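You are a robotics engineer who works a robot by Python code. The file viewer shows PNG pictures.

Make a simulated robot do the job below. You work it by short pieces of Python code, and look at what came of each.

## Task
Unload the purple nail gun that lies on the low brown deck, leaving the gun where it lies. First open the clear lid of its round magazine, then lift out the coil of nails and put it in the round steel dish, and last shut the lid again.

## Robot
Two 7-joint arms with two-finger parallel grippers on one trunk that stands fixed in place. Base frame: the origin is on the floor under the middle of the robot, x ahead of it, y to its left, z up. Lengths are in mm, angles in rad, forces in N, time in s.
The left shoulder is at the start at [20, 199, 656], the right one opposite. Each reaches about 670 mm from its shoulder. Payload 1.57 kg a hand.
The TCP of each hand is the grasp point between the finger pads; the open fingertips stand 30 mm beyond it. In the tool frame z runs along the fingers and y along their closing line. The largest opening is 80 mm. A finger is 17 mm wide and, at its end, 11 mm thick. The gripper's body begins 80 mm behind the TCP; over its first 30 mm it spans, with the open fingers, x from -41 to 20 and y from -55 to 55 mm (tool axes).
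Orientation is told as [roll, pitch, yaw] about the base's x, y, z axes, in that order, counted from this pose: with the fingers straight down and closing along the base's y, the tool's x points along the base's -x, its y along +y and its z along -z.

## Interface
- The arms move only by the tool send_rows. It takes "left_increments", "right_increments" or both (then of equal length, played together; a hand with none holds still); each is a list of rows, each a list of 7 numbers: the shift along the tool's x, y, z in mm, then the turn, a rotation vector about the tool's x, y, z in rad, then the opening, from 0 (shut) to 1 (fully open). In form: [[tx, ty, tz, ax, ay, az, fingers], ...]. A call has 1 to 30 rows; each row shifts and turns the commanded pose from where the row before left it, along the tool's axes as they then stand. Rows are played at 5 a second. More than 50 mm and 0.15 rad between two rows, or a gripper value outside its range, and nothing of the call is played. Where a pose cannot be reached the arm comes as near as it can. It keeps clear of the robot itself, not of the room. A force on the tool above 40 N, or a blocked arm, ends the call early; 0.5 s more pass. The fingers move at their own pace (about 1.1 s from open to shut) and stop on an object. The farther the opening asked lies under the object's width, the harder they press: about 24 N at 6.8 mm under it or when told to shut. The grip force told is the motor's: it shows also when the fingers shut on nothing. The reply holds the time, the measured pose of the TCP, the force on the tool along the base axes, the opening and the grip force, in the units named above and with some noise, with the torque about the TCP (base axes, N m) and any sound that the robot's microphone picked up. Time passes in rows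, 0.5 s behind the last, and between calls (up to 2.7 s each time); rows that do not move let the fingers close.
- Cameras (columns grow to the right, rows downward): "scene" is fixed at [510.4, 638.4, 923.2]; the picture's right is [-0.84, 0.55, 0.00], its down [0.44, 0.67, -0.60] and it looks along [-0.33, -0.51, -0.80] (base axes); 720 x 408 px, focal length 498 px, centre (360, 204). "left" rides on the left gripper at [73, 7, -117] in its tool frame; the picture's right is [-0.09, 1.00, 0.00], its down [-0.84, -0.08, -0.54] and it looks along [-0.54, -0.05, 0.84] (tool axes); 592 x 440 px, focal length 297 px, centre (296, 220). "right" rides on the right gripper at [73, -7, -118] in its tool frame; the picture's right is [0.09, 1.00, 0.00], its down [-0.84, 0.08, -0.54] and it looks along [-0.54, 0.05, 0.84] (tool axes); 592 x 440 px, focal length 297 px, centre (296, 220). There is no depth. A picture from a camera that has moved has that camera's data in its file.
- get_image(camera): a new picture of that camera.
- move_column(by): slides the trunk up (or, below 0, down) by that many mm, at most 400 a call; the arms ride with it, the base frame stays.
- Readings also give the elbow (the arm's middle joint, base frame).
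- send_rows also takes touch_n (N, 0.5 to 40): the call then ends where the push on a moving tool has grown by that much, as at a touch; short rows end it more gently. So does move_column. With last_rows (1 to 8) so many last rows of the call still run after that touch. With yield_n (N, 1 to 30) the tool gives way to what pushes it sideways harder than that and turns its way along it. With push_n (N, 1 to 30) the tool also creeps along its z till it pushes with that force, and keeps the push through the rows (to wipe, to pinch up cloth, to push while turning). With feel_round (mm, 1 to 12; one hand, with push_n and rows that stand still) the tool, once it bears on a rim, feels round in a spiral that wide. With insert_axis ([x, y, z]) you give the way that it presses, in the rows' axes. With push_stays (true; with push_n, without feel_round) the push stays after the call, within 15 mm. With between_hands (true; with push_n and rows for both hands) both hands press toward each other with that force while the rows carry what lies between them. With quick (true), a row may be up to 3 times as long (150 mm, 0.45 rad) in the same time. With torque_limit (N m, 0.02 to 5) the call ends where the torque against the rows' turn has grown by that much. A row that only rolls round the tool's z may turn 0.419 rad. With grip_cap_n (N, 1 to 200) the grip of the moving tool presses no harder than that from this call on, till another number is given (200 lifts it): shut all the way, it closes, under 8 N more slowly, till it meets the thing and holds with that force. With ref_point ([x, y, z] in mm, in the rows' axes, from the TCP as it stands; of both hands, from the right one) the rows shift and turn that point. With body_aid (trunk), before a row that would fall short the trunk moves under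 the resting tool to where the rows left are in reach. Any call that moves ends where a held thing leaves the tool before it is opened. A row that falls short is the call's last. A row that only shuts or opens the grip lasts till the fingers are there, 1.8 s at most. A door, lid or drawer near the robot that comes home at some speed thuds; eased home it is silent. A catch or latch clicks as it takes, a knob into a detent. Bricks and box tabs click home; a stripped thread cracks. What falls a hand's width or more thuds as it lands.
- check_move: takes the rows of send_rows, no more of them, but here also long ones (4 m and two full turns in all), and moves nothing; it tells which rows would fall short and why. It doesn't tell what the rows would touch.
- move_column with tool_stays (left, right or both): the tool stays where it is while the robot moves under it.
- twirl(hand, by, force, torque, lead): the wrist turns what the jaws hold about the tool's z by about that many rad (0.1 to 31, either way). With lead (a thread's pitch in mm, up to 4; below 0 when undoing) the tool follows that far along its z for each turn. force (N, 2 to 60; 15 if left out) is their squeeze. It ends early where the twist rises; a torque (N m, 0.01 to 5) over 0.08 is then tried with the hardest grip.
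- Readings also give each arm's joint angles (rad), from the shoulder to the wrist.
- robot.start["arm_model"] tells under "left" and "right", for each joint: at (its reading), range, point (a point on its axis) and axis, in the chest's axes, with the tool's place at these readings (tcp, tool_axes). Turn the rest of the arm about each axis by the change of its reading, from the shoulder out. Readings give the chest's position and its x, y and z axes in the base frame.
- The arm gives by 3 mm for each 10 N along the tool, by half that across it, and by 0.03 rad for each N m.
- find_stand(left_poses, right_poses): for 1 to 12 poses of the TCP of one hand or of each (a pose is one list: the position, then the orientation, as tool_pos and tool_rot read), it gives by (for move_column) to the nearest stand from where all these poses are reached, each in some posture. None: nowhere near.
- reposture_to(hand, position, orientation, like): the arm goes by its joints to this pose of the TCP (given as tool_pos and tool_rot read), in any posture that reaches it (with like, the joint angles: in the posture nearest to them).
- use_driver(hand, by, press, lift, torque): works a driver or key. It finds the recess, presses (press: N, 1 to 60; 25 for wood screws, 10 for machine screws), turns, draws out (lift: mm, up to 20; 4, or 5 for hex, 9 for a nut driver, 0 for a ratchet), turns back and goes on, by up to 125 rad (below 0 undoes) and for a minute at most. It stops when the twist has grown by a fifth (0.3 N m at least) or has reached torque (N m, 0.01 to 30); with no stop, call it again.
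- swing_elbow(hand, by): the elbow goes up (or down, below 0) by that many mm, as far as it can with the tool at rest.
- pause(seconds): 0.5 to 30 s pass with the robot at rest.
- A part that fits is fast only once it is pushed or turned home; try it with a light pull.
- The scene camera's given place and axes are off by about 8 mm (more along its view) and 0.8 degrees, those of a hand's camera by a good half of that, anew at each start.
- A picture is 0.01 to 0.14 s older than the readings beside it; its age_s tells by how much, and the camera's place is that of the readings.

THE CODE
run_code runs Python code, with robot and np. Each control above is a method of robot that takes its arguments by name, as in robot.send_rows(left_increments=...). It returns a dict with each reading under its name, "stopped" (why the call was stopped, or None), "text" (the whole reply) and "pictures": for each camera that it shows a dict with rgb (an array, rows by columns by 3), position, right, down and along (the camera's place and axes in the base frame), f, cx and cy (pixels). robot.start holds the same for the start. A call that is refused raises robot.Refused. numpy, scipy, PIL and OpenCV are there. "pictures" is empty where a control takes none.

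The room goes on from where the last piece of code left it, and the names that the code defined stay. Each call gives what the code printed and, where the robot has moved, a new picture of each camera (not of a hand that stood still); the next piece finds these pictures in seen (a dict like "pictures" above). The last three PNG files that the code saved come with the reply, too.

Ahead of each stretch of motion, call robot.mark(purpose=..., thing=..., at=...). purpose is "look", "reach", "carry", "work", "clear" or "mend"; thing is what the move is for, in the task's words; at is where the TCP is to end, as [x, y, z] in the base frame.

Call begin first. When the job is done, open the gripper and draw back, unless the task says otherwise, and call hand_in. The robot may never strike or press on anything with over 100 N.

Request:
begin()

```text
The code runs in /workdir/runs/start0.
time_s: 0.0
left_tool_pos: [290.8, 317.3, 490.0]
left_tool_rot: [0.002, -0.003, 0.0]
left_contact_force: [0.0, 0.9, 0.3]
left_ft_torque: [0.01, 0.0, -0.02]
left_opening: 79.8
left_grip_force: 0.1
left_joint angles: [0.88, 1.187, -0.536, 1.969, 1.48, -2.011, 0.632]
left_elbow: [110.9, 416.8, 608.0]
right_tool_pos: [347.7, 34.8, 486.6]
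right_tool_rot: [-0.002, -0.001, 0.0]
right_contact_force: [-0.9, -0.3, -0.1]
right_ft_torque: [-0.01, 0.0, 0.02]
right_opening: 80.0
right_grip_force: 0.1
right_joint angles: [1.388, -0.086, -1.122, 1.253, 1.23, -1.941, 1.232]
right_elbow: [254.0, -153.7, 627.1]
trunk travel left (down, up): [-31.0, 1209.0]
chest position: [0.5, 0.2, 656.3]
chest axes: [[1.0, 0.0, 0.0], [0.0, 1.0, 0.0], [0.0, 0.0, 1.0]]
at 0 s; pictures: scene, right, left
```

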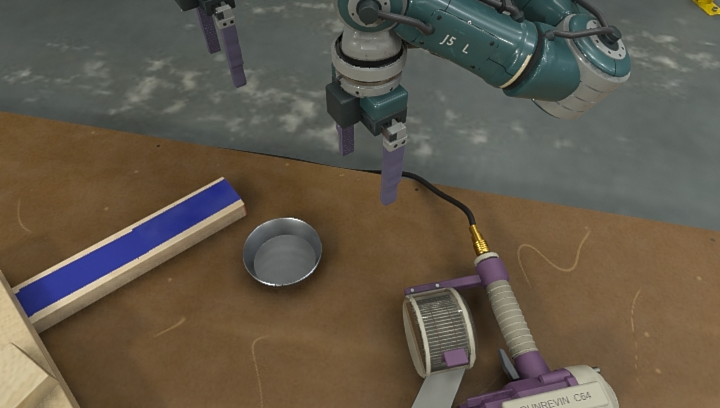

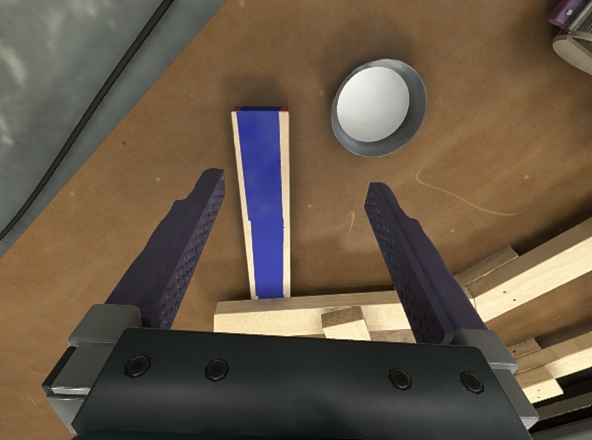

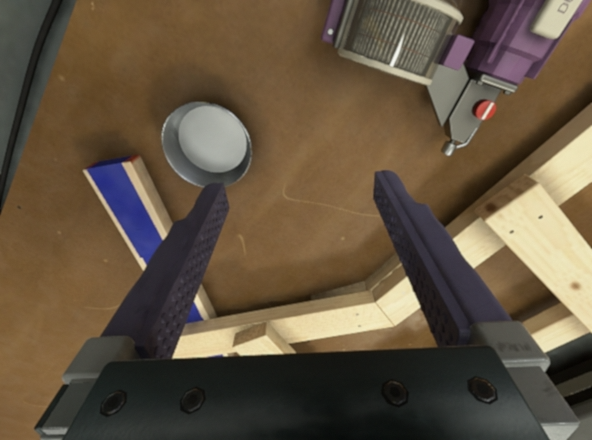

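```python
from PIL import Image
import pprint
s=robot.start
print(s.keys())
for k,p in s['pictures'].items():
    print(k,{a:(np.round(b,4).tolist() if a!='rgb' else b.shape) for a,b in p.items()})
pprint.pprint(s['arm_model'])
def crop(p,box,sc,name):
    im=Image.fromarray(p['rgb']).crop(box); im=im.resize((im.width*sc,im.height*sc),Image.BICUBIC); im.save(name)
P0=s['pictures']
crop(P0['scene'],(380,230,640,408),4,'a.png')
crop(P0['left'],(300,0,592,180),4,'b.png')
```

```text
dict_keys(['stopped', 'text', 'time_s', 'left_tool_pos', 'left_tool_rot', 'left_contact_force', 'left_ft_torque', 'left_opening', 'left_grip_force', 'left_joint angles', 'left_elbow', 'right_tool_pos', 'right_tool_rot', 'right_contact_force', 'right_ft_torque', 'right_opening', 'right_grip_force', 'right_joint angles', 'right_elbow', 'trunk travel left (down, up)', 'chest position', 'chest axes', 'pictures', 'arm_model'])
scene {'position': [510.4, 638.4, 923.2], 'right': [-0.8375, 0.5464, 0.0], 'down': [0.4355, 0.6675, -0.6039], 'along': [-0.33, -0.5058, -0.797], 'f': 497.8, 'cx': 360.0, 'cy': 204.0, 'age_s': 0.034, 'rgb': (408, 720, 3)}
right {'position': [275.4, 27.4, 603.1], 'right': [-0.0922, 0.9957, 0.0006], 'down': [0.8359, 0.0771, 0.5435], 'along': [0.5412, 0.0505, -0.8394], 'f': 297.2, 'cx': 296.0, 'cy': 220.0, 'age_s': 0.029, 'rgb': (440, 592, 3)}
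left {'position': [217.2, 322.5, 606.4], 'right': [0.0911, 0.9959, 0.0003], 'down': [0.837, -0.0768, 0.5418], 'along': [0.5396, -0.0491, -0.8405], 'f': 297.2, 'cx': 296.0, 'cy': 220.0, 'age_s': 0.032, 'rgb': (440, 592, 3)}
{'left': {'at': [0.87895, 1.1863, -0.53582, 1.96891, 1.48021, -2.0101, 0.63233],
          'axis': [[0.0, -1.0, 0.0],
                   [0.6379, 0.0, 0.7701],
                   [-0.2889, -0.927, 0.2393],
                   [0.2882, -0.3225, -0.9016],
                   [-0.7296, 0.5358, -0.4249],
                   [-0.5916, -0.8063, -0.001],
                   [-0.0003, -0.001, 1.0]],
          'point': [[20.0, 137.8, 0.0],
                    [20.0, 198.9, 0.0],
                    [40.7, 265.5, -17.2],
                    [113.0, 415.7, -47.8],
                    [180.8, 398.2, -19.9],
                    [290.4, 317.8, 43.9],
                    [290.4, 317.8, -11.1]],
          'range': [[-1.15192, 2.96706],
                    [-0.40143, 2.56563],
                    [-2.56563, 2.56563],
                    [0.03491, 2.51327],
                    [-2.86234, 2.86234],
                    [-2.00713, 2.00713],
                    [-3.00197, 3.00197]],
          'slides': [False, False, False, False, False, False, False],
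          'tcp': [290.4, 318.0, -166.1],
          'tool_axes': [[-1.0, 0.0007, -0.0003],
                        [0.0007, 1.0, 0.001],
                        [0.0003, 0.001, -1.0]]},
 'right': {'at': [1.38754,
                  -0.08552,
                  -1.12172,
                  1.2535,
                  1.23063,
                  -1.94168,
                  1.23255],
           'axis': [[0.0, -1.0, 0.0],
                    [-0.1822, 0.0, -0.9833],
                    [0.9797, 0.0855, -0.1815],
                    [0.2006, -0.4325, 0.879],
                    [0.3088, 0.8794, 0.3623],
                    [0.9434, -0.3317, 0.001],
                    [0.0009, -0.0004, -1.0]],
           'point': [[20.0, -137.8, 0.0],
                     [20.0, -198.9, 0.0],
                     [90.3, -192.8, -13.0],
                     [254.4, -155.0, -31.9],
                     [300.6, -98.0, -14.4],
                     [347.0, 34.0, 40.0],
                     [347.0, 34.0, -15.0]],
           'range': [[-1.15192, 2.96706],
                     [-0.40143, 2.56563],
                     [-2.56563, 2.56563],
                     [0.03491, 2.51327],
                     [-2.86234, 2.86234],
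                     [-2.00713, 2.00713],
                     [-3.00197, 3.00197]],
           'slides': [False, False, False, False, False, False, False],
           'tcp': [347.2, 33.9, -170.0],
           'tool_axes': [[-1.0, -0.0002, -0.0009],
                         [-0.0002, 1.0, -0.0004],
                         [0.0009, -0.0004, -1.0]]}}
at 0 s; pictures: a.png, b.png
```

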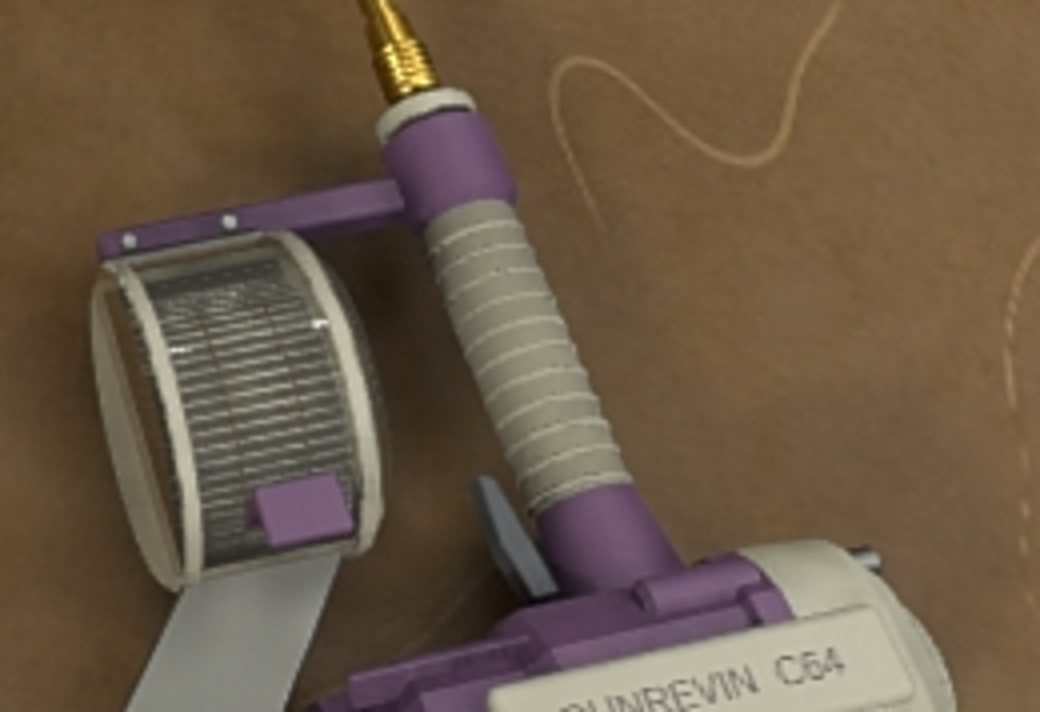

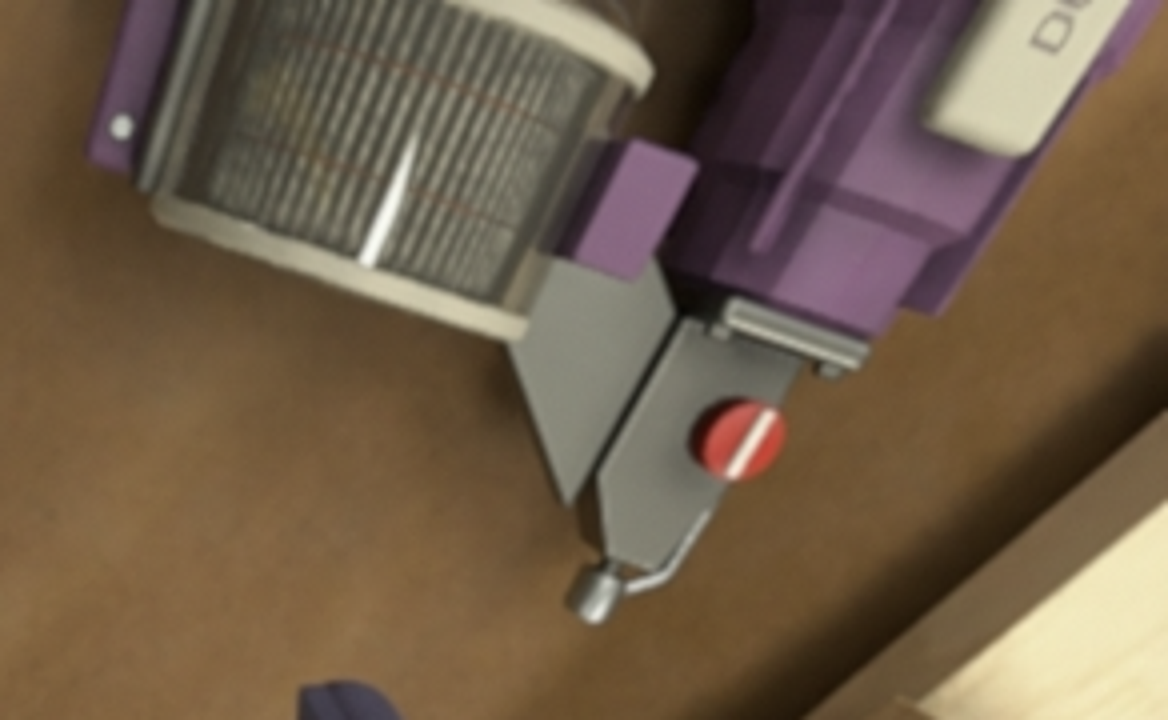

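```python
from scipy.spatial.transform import Rotation as Rot
def ray(p,u,v):
    d=np.array(p['along'])+np.array(p['right'])*(u-p['cx'])/p['f']+np.array(p['down'])*(v-p['cy'])/p['f']
    return np.array(p['position'],float),d/np.linalg.norm(d)
def tri(*obs):
    A=np.zeros((3,3));b=np.zeros(3);rs=[]
    for p,u,v in obs:
        o,d=ray(p,u,v);M=np.eye(3)-np.outer(d,d);A+=M;b+=M@o;rs.append((o,M))
    x=np.linalg.solve(A,b)
    return np.round(x,1),[round(float(np.linalg.norm(M@(x-o))),1) for o,M in rs]
def onz(p,u,v,z):
    o,d=ray(p,u,v);return np.round(o+d*(z-o[2])/d[2],1)
def proj(p,X):
    d=np.array(X,float)-np.array(p['position']);z=d@np.array(p['along'])
    return np.array([p['cx']+p['f']*(d@np.array(p['right']))/z,p['cy']+p['f']*(d@np.array(p['down']))/z])
S,L,R=P0['scene'],P0['left'],P0['right']
sc=lambda x,y:(S,380+x/4,230+y/4)
lc=lambda x,y:(L,300+x/4,y/4)
print('screw',tri(sc(129,241),lc(121,127)), tri(sc(129,241),lc(121,127),(R,569,12.5)))
print('tab',tri(sc(275,545),lc(632,280)),tri(sc(353,532),lc(697,162)),tri(sc(256,488),lc(576,255)),tri(sc(333,474),lc(635,139)))
print('dish bottom',tri((S,284,260),(L,213,139),(R,373,103)))
print('dish rim',tri((S,282.5,252),(L,207,144),(R,379,108)))
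print('rim corner',tri(sc(185,583),lc(522,330)),tri(sc(370,548),lc(648,80)),tri(sc(112,265),lc(160,205)))
print('board',tri((S,223,178),(L,83,170),(R,232,112)))
crop(P0['right'],(492,0,592,100),6,'a.png')
crop(P0['scene'],(220,195,350,305),6,'b.png')
```

```text
screw (array([225.4, 363.3, 175.6]), [1.3, 1.3]) (array([225.5, 360.7, 163.3]), [4.1, 4.7, 5.1])
tab (array([274. , 504.4, 226.2]), [0.2, 0.2]) (array([246.7, 516.2, 225.1]), [0.7, 0.7]) (array([266.5, 485.7, 228.3]), [0.8, 0.8]) (array([239.7, 496.8, 227.8]), [0.9, 0.9])
dish bottom (array([364.4, 160. , 106.2]), [6.5, 7.4, 1.3])
dish rim (array([363.8, 160.7, 138.1]), [5.4, 5.8, 0.9])
rim corner (array([294.1, 490.5, 183.2]), [2.4, 2.4]) (array([228.4, 517.5, 183.2]), [2.0, 2.0]) (array([245.2, 373.7, 192.8]), [0.0, 0.0])
board (array([386.6, -57.2, 144.4]), [5.6, 6.6, 2.6])
at 0 s; pictures: a.png, b.png
```

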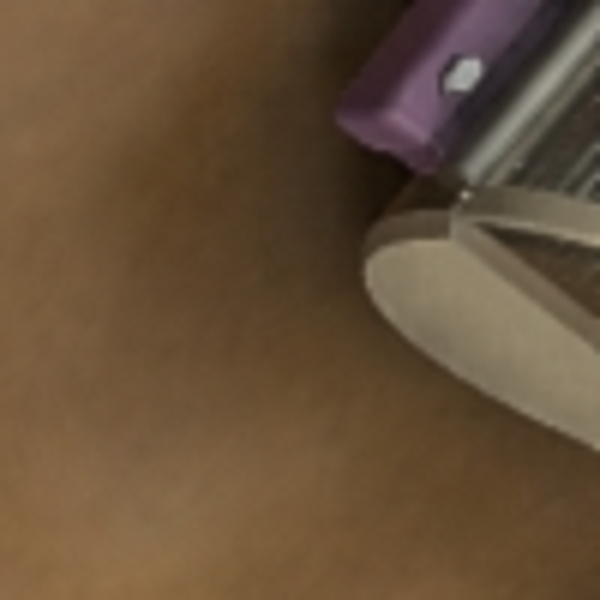

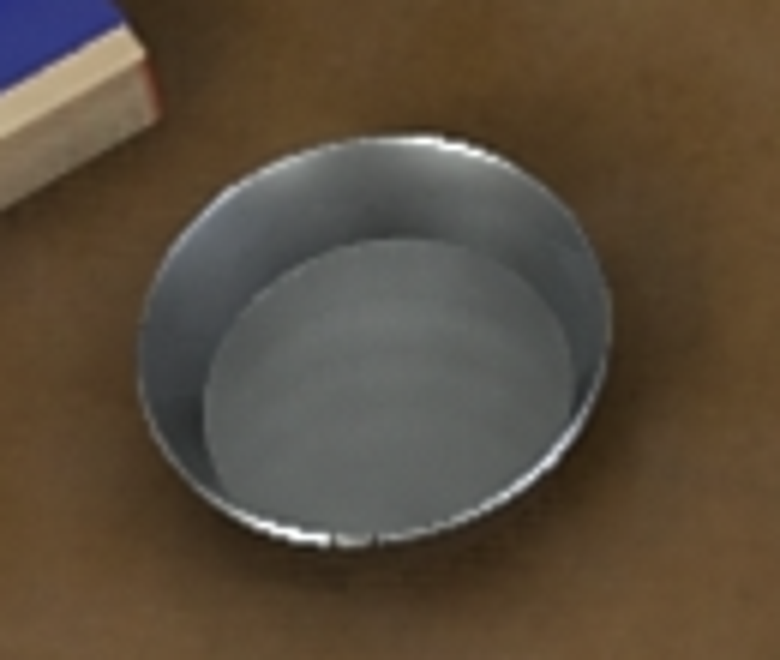

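```python
from scipy.spatial.transform import Slerp
R0=np.diag([-1.,1,-1])
def Rof(rpy): return Rot.from_euler('xyz',rpy).as_matrix()@R0
def rpyof(Rm): return Rot.from_matrix(Rm@R0).as_euler('xyz')
def setax(deg):
    global A,B,U,YAW
    t=np.radians(deg);A=np.array([np.cos(t),np.sin(t),0]);B=np.array([-np.sin(t),np.cos(t),0]);U=np.array([0,0,1.]);YAW=t-np.pi/2
setax(-22)
def Rt(tilt,yaw=None): # tilt>0: body leans to -B
    return Rot.from_rotvec(A*np.radians(tilt)).as_matrix()@Rof([0,0,YAW if yaw is None else yaw])
cur={'p':np.array(s['left_tool_pos']),'R':Rof(s['left_tool_rot']),'g':1.0}
def torows(poses,st=None):
    st=st or cur;p,Rm=st['p'],st['R'];rows=[]
    for q,Q,g in poses:
        rows.append([*map(float,Rm.T@(q-p)),*map(float,Rot.from_matrix(Rm.T@Q).as_rotvec()),float(g)]);p,Rm=q,Q
    return rows
def line(q,Q,g,st=None,dmax=30,amax=0.12,n=None,ease=True):
    st=st or cur;q=np.array(q,float)
    rv=Rot.from_matrix(st['R'].T@Q).as_rotvec()
    k=1.25 if ease else 1
    n=n or int(max(1,np.ceil(k*np.linalg.norm(q-st['p'])/dmax),np.ceil(k*np.linalg.norm(rv)/amax)))
    t=(np.arange(n)+.5)/n
    w=np.minimum(1,np.minimum(t,1-t)/0.2) if ease else np.ones(n)
    ss=np.cumsum(w)/w.sum()
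    return [(st['p']+(q-st['p'])*x,st['R']@Rot.from_rotvec(rv*x).as_matrix(),g) for x in ss]
def stof(pose): return {'p':pose[0],'R':pose[1],'g':pose[2]}
def show(r):
    print({k:v for k,v in r.items() if (k.startswith('left') or k in('stopped','time_s','chest position') or 'sound' in k)})
    ex=[l for l in r['text'].split('\n') if not l.startswith(('left_','right_','chest','trunk','time_s'))]
    if ex: print(ex)
def go(poses,**kw):
    global last
    r=robot.send_rows(left_increments=torows(poses),**kw);last=r
    if r['stopped']: cur.update(p=np.array(r['left_tool_pos']),R=Rof(r['left_tool_rot']),g=poses[-1][2])
    else: cur.update(stof(poses[-1]))
    show(r);print('aim',np.round(poses[-1][0],1),np.round(rpyof(poses[-1][1]),3));return r
tab=np.array([256.7,500.8,222])
p1=line(tab+U*115-B*15,Rt(0),0.7,amax=0.14)
print(len(p1))
print(robot.check_move(left_increments=torows(p1))['text'])
p2=line(tab+U*15,Rt(0),0.7,st=stof(p1[-1]))
print(robot.check_move(left_increments=torows(p1+p2)))
for u,v in[(0,113),(300,160),(720,232)]: print(onz(S,u,v,108))
```

```text
18
every row is in reach
{'stopped': None, 'text': 'every row is in reach', 'every row is in reach': '', 'pictures': {}}
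[ 743.2 -576.2  108. ]
[217.1 -53.  108. ]
[-383.5  566.7  108. ]
at 0 s; pictures: scene
```

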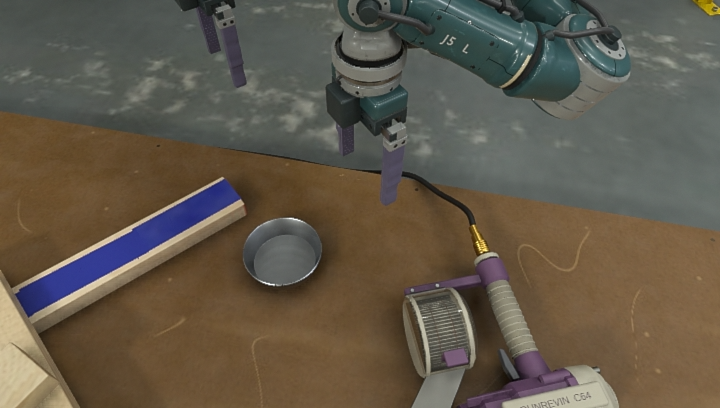

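```python
H=np.array([208,378,180.])
def arcpt(P,th): return H+Rot.from_rotvec(A*np.radians(th)).apply(P-H)
g0=tab+U*15
for t0,t1 in [(0,0),(0,40),(0,60),(0,90),(0,120),(-15,60),(-30,60)]:
    G=tab-U*3
    poses=[(tab+U*115-B*15,Rt(0),.7)]
    for th in np.linspace(0,120,13):
        Q=Rt(t0+(t1-t0)*th/120);poses.append((arcpt(G,th)-Q[:,2]*18,Q,0.3))
    print(t0,t1,robot.check_move(left_increments=torows(poses))['text'])
```

```text
0 0 every row is in reach
0 40 every row is in reach
0 60 every row is in reach
0 90 every row is in reach
0 120 left hand would fall short: row 14 (row 14: joint 6 at its end (1 is at the shoulder); short by 23.0 mm and 0.157 rad; no clear posture reaches the last pose from here; it does with the tool turned by [-0.279, 0.314, -0.314] rad about the base axes; with body_aid the robot looks for a place from which the rows are in reach)
-15 60 left hand would fall short: row 2 (row 2: the arm is stretched; short by 28.0 mm and 0.07 rad; another posture of the arm reaches the last pose; with body_aid the robot looks for a place from which the rows are in reach)
-30 60 left hand would fall short: row 2, 3 (row 2: the arm is stretched; short by 55.0 mm and 0.262 rad; another posture of the arm reaches the last pose; with body_aid the robot looks for a place from which the rows are in reach)
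at 0 s; pictures: scene
```

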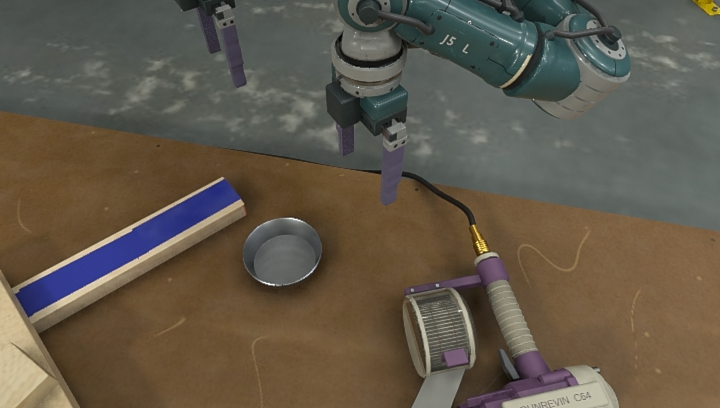

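```python
q=tab+U*100-B*5
robot.mark(purpose='reach',thing='tab of the clear magazine lid',at=q.tolist())
r=go(line(q,Rt(0),0.7,amax=0.14))
```

```text
{'stopped': None, 'time_s': 4.0, 'left_tool_pos': [254.1, 496.0, 322.1], 'left_tool_rot': [0.001, -0.005, -1.957], 'left_contact_force': [0.8, -0.2, 0.0], 'left_ft_torque': [0.02, -0.02, -0.03], 'left_opening': 56.2, 'left_grip_force': 0.1, 'left_joint angles': [0.497, 1.433, -0.885, 1.286, 1.564, -1.173, -2.152], 'left_elbow': [59.1, 433.4, 618.6], "left joints allow a turn about the tool's z of": [0.873, -5.061], 'chest position': [0.5, 0.2, 656.4]}
["left joints allow a turn about the tool's z of: [0.873, -5.061]"]
aim [254.8 496.2 322. ] [ 0.     0.    -1.955]
at 4 s; pictures: scene, left
```

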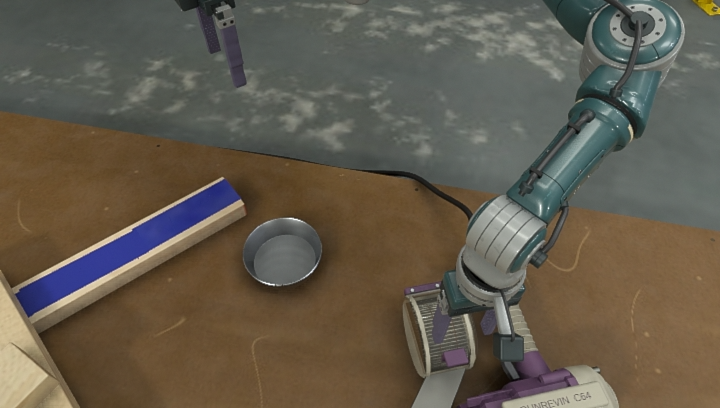

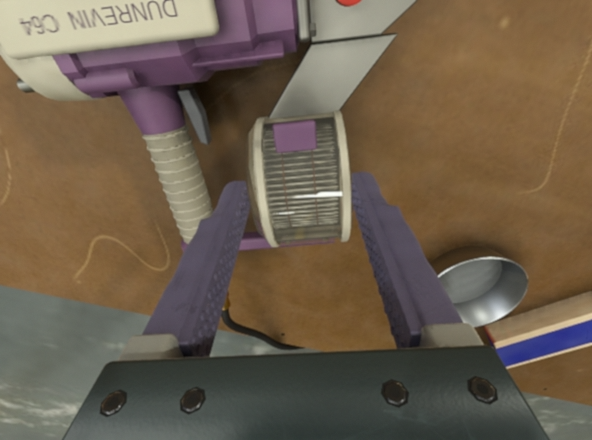

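```python
def avg(cam,n=4):
    ps=[robot.get_image(camera=cam)['pictures'][cam] for _ in range(n)]
    p=dict(ps[-1]);p['rgb']=np.mean([q['rgb'] for q in ps],0).astype(np.uint8)
    for k in('position','right','down','along'): p[k]=np.mean([q[k] for q in ps],0)
    return p
L1=avg('left');S1=avg('scene')
print({k:np.round(v,4) for k,v in L1.items() if k!='rgb'})
crop(L1,(230,100,370,260),7,'a.png')
crop(S1,(390,275,500,395),8,'b.png')
```

```text
{'position': array([288.7, 559.9, 437.3]), 'right': array([ 0.8885, -0.4588,  0.0029]), 'down': array([-0.3855, -0.7431,  0.5471]), 'along': array([-0.2488, -0.4872, -0.8371]), 'f': np.float64(297.2), 'cx': np.float64(296.0), 'cy': np.float64(220.0), 'age_s': np.float64(0.043)}
at 4 s; pictures: a.png, b.png
```

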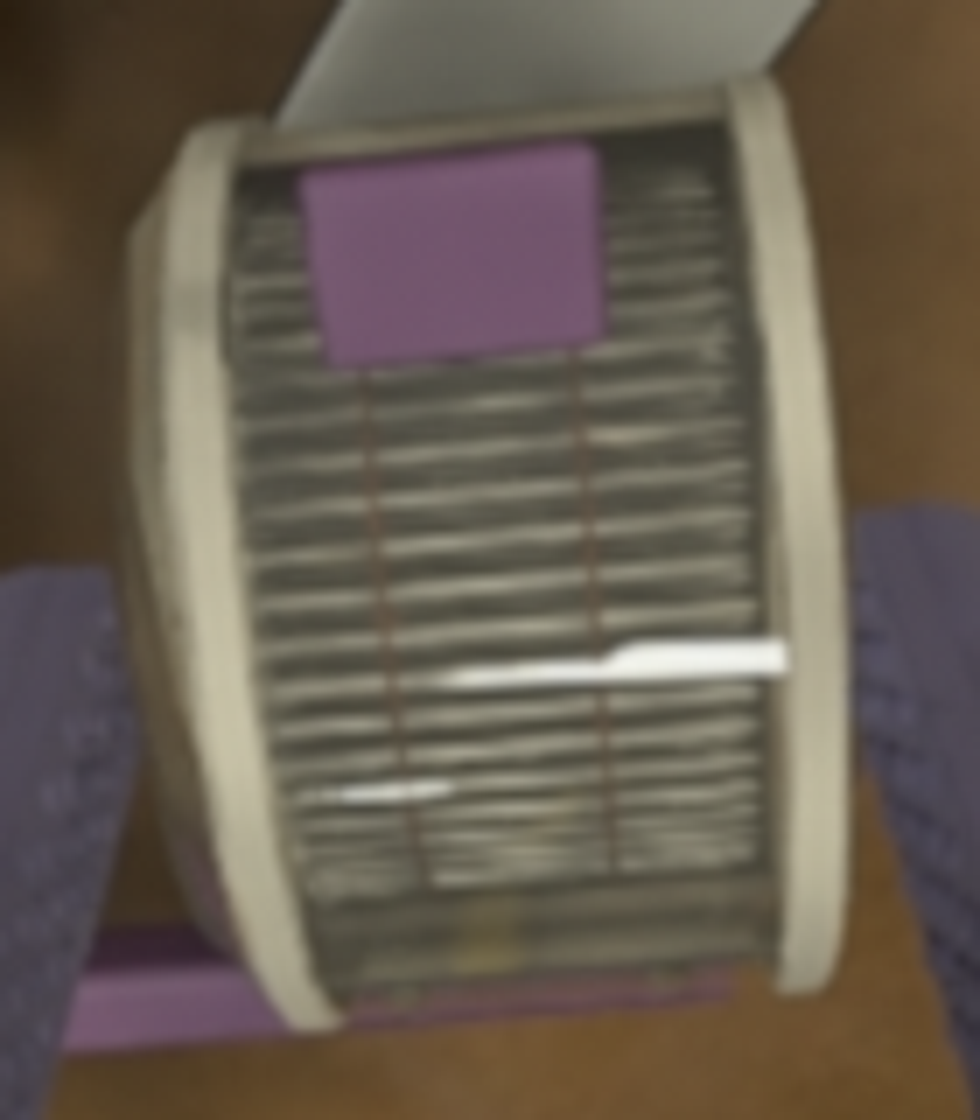

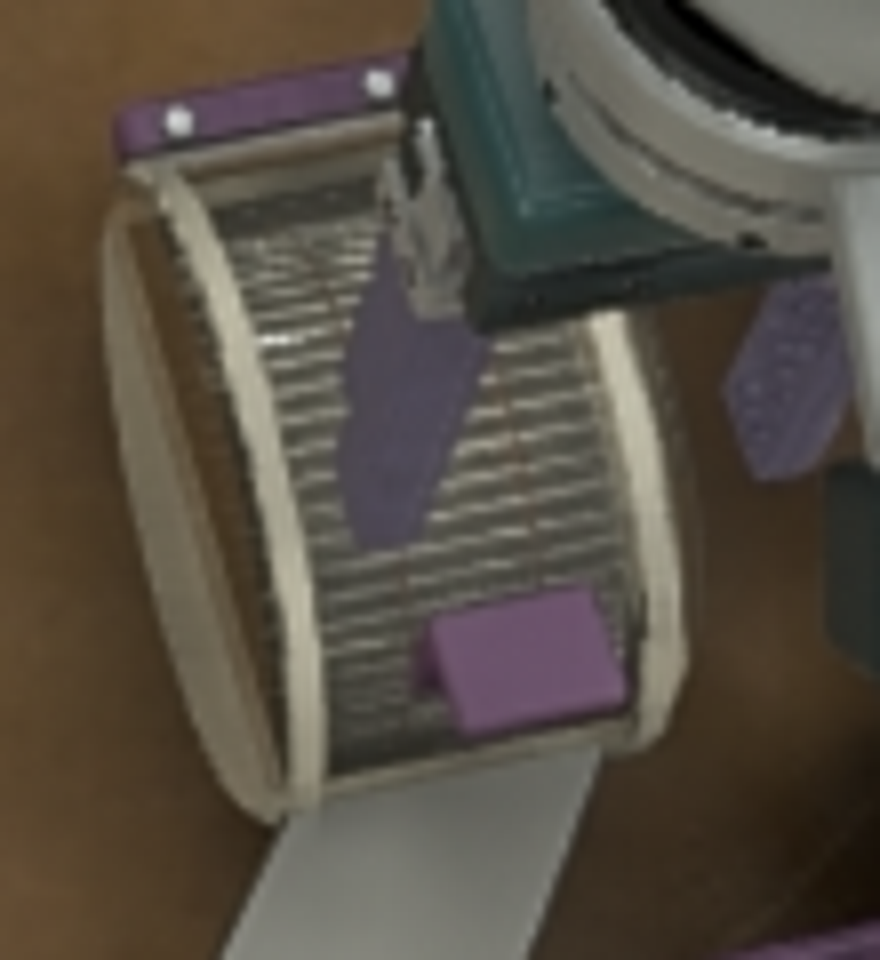

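```python
from PIL import ImageDraw
def gcrop(p,box,sc,name,step=10,pts=None,gain=1.0,lines=None):
    a=np.clip(p['rgb'].astype(float)*gain,0,255).astype(np.uint8)
    im=Image.fromarray(a).crop(box); im=im.resize((im.width*sc,im.height*sc),Image.BICUBIC);d=ImageDraw.Draw(im)
    for u in range(-(-box[0]//step)*step,box[2],step):
        d.text(((u-box[0])*sc+2,0),str(u),fill=(255,255,0))
        for v in range(-(-box[1]//step)*step,box[3],step):
            x,y=(u-box[0])*sc,(v-box[1])*sc;d.rectangle([x-1,y-1,x,y],fill=(0,255,255))
    for v in range(-(-box[1]//step)*step,box[3],step): d.text((0,(v-box[1])*sc),str(v),fill=(255,255,0))
    for u,v in (pts if pts is not None else []):
        x,y=(u-box[0])*sc,(v-box[1])*sc;d.ellipse([x-3,y-3,x+3,y+3],outline=(255,0,0))
    for ln in (lines or []):
        d.line([((u-box[0])*sc,(v-box[1])*sc) for u,v in ln],fill=(0,255,0))
    im.save(name)
T1=(np.array(r['left_tool_pos']),Rof(r['left_tool_rot']))
tips=[T1[0]+T1[1]@np.array([x,y,30]) for x in(-5,5) for y in(-28,28,-35,35)]
gcrop(L1,(200,0,420,260),5,'a.png',pts=[proj(L1,t) for t in tips])
gcrop(L,(310,0,540,200),5,'b.png')
gcrop(S1,(380,270,560,408),6,'c.png',pts=[proj(S1,t) for t in tips])
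l1=lambda x,y:(L1,230+x/7,100+y/7)
for a_,b_ in [((597,165),(632,280)),((302,190),(697,162)),((606,340),(576,255)),((330,368),(635,139)),((775,75),(522,338)),((195,125),(652,72))]:
    print(tri(l1(*a_),lc(*b_)))
```

```text
(array([274.5, 503.2, 228.1]), [0.6, 0.6])
(array([246.9, 514.7, 228.2]), [1.1, 1.1])
(array([267.1, 486.4, 227.2]), [1.1, 1.1])
(array([240.1, 497.1, 227.5]), [1.2, 1.2])
(array([294.7, 491.4, 185.6]), [0.4, 0.4])
(array([228.2, 518.2, 182.9]), [3.6, 3.6])
at 4 s; pictures: a.png, b.png, c.png
```

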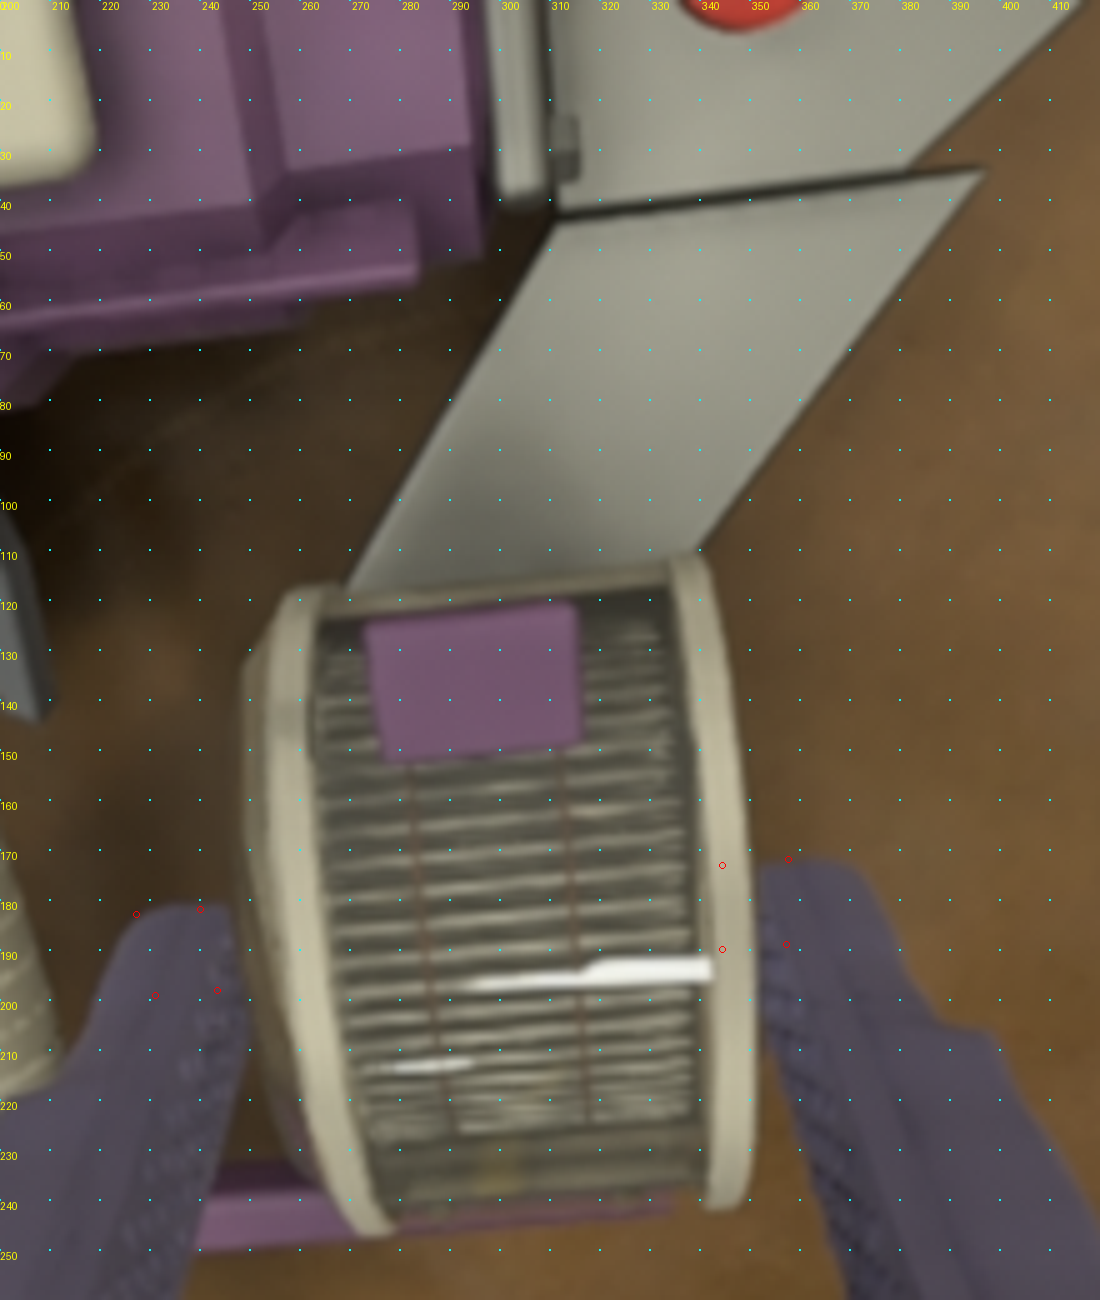

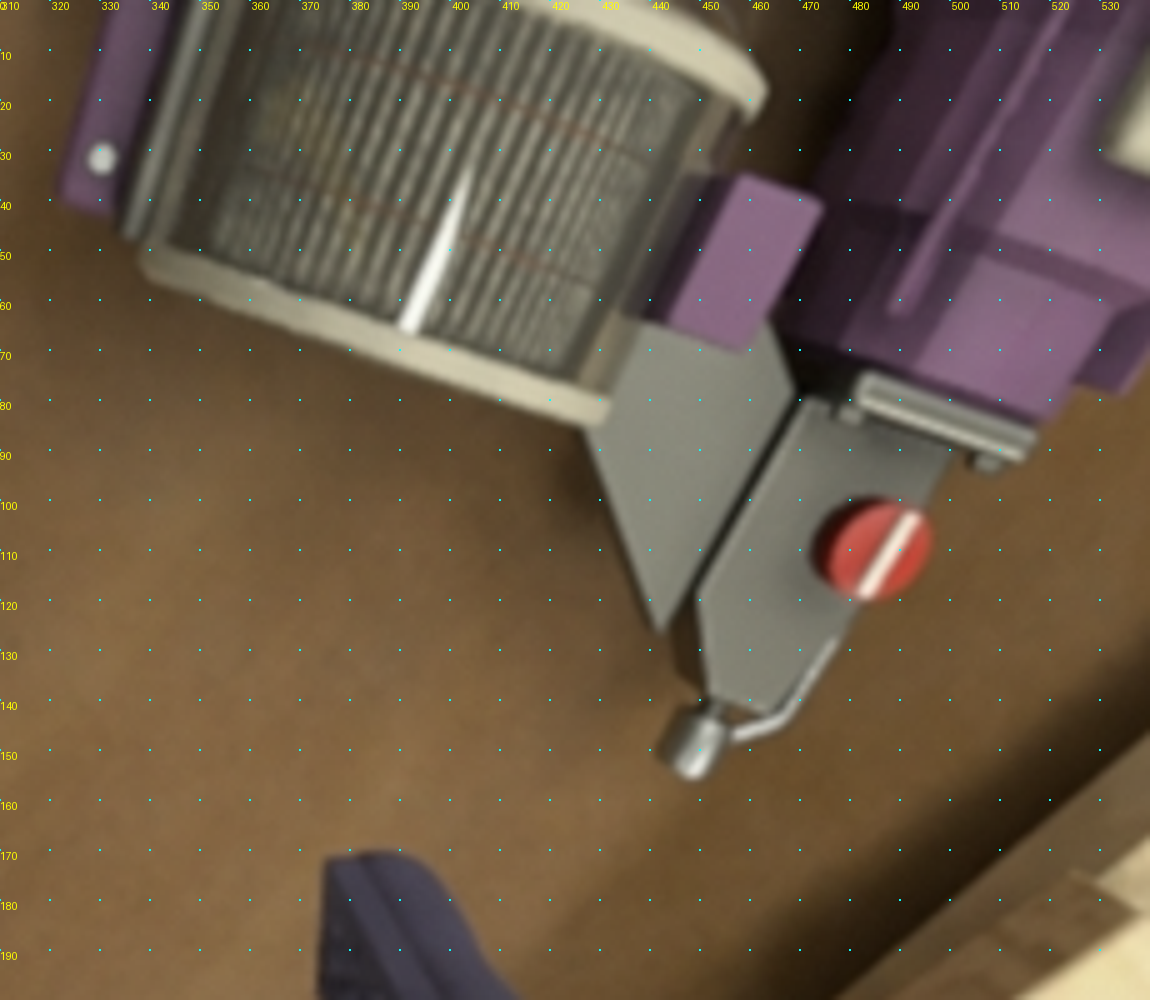

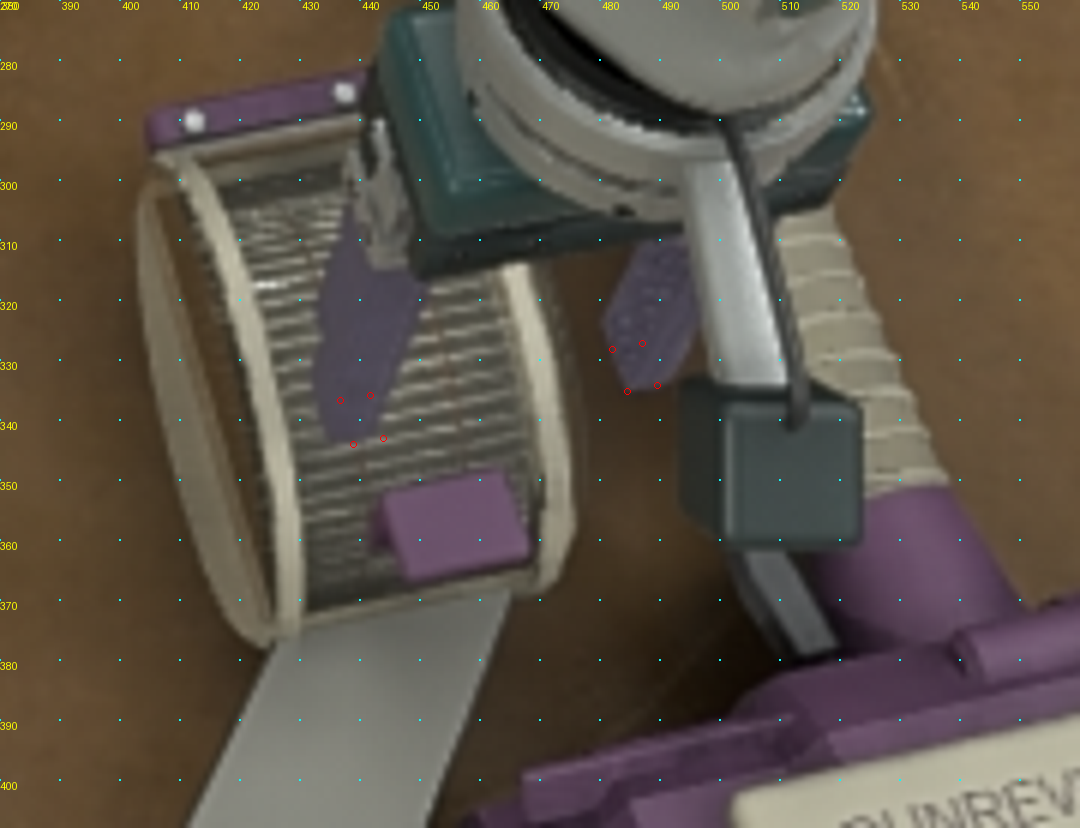

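```python
gcrop(L1,(0,0,592,380),3,'a.png',step=20,gain=1.3)
gcrop(S,(180,160,660,408),3,'b.png',step=20,gain=1.4)
gcrop(L,(70,80,420,270),4,'c.png',step=20,gain=1.2)
```

```text
at 4 s; pictures: a.png, b.png, c.png
```

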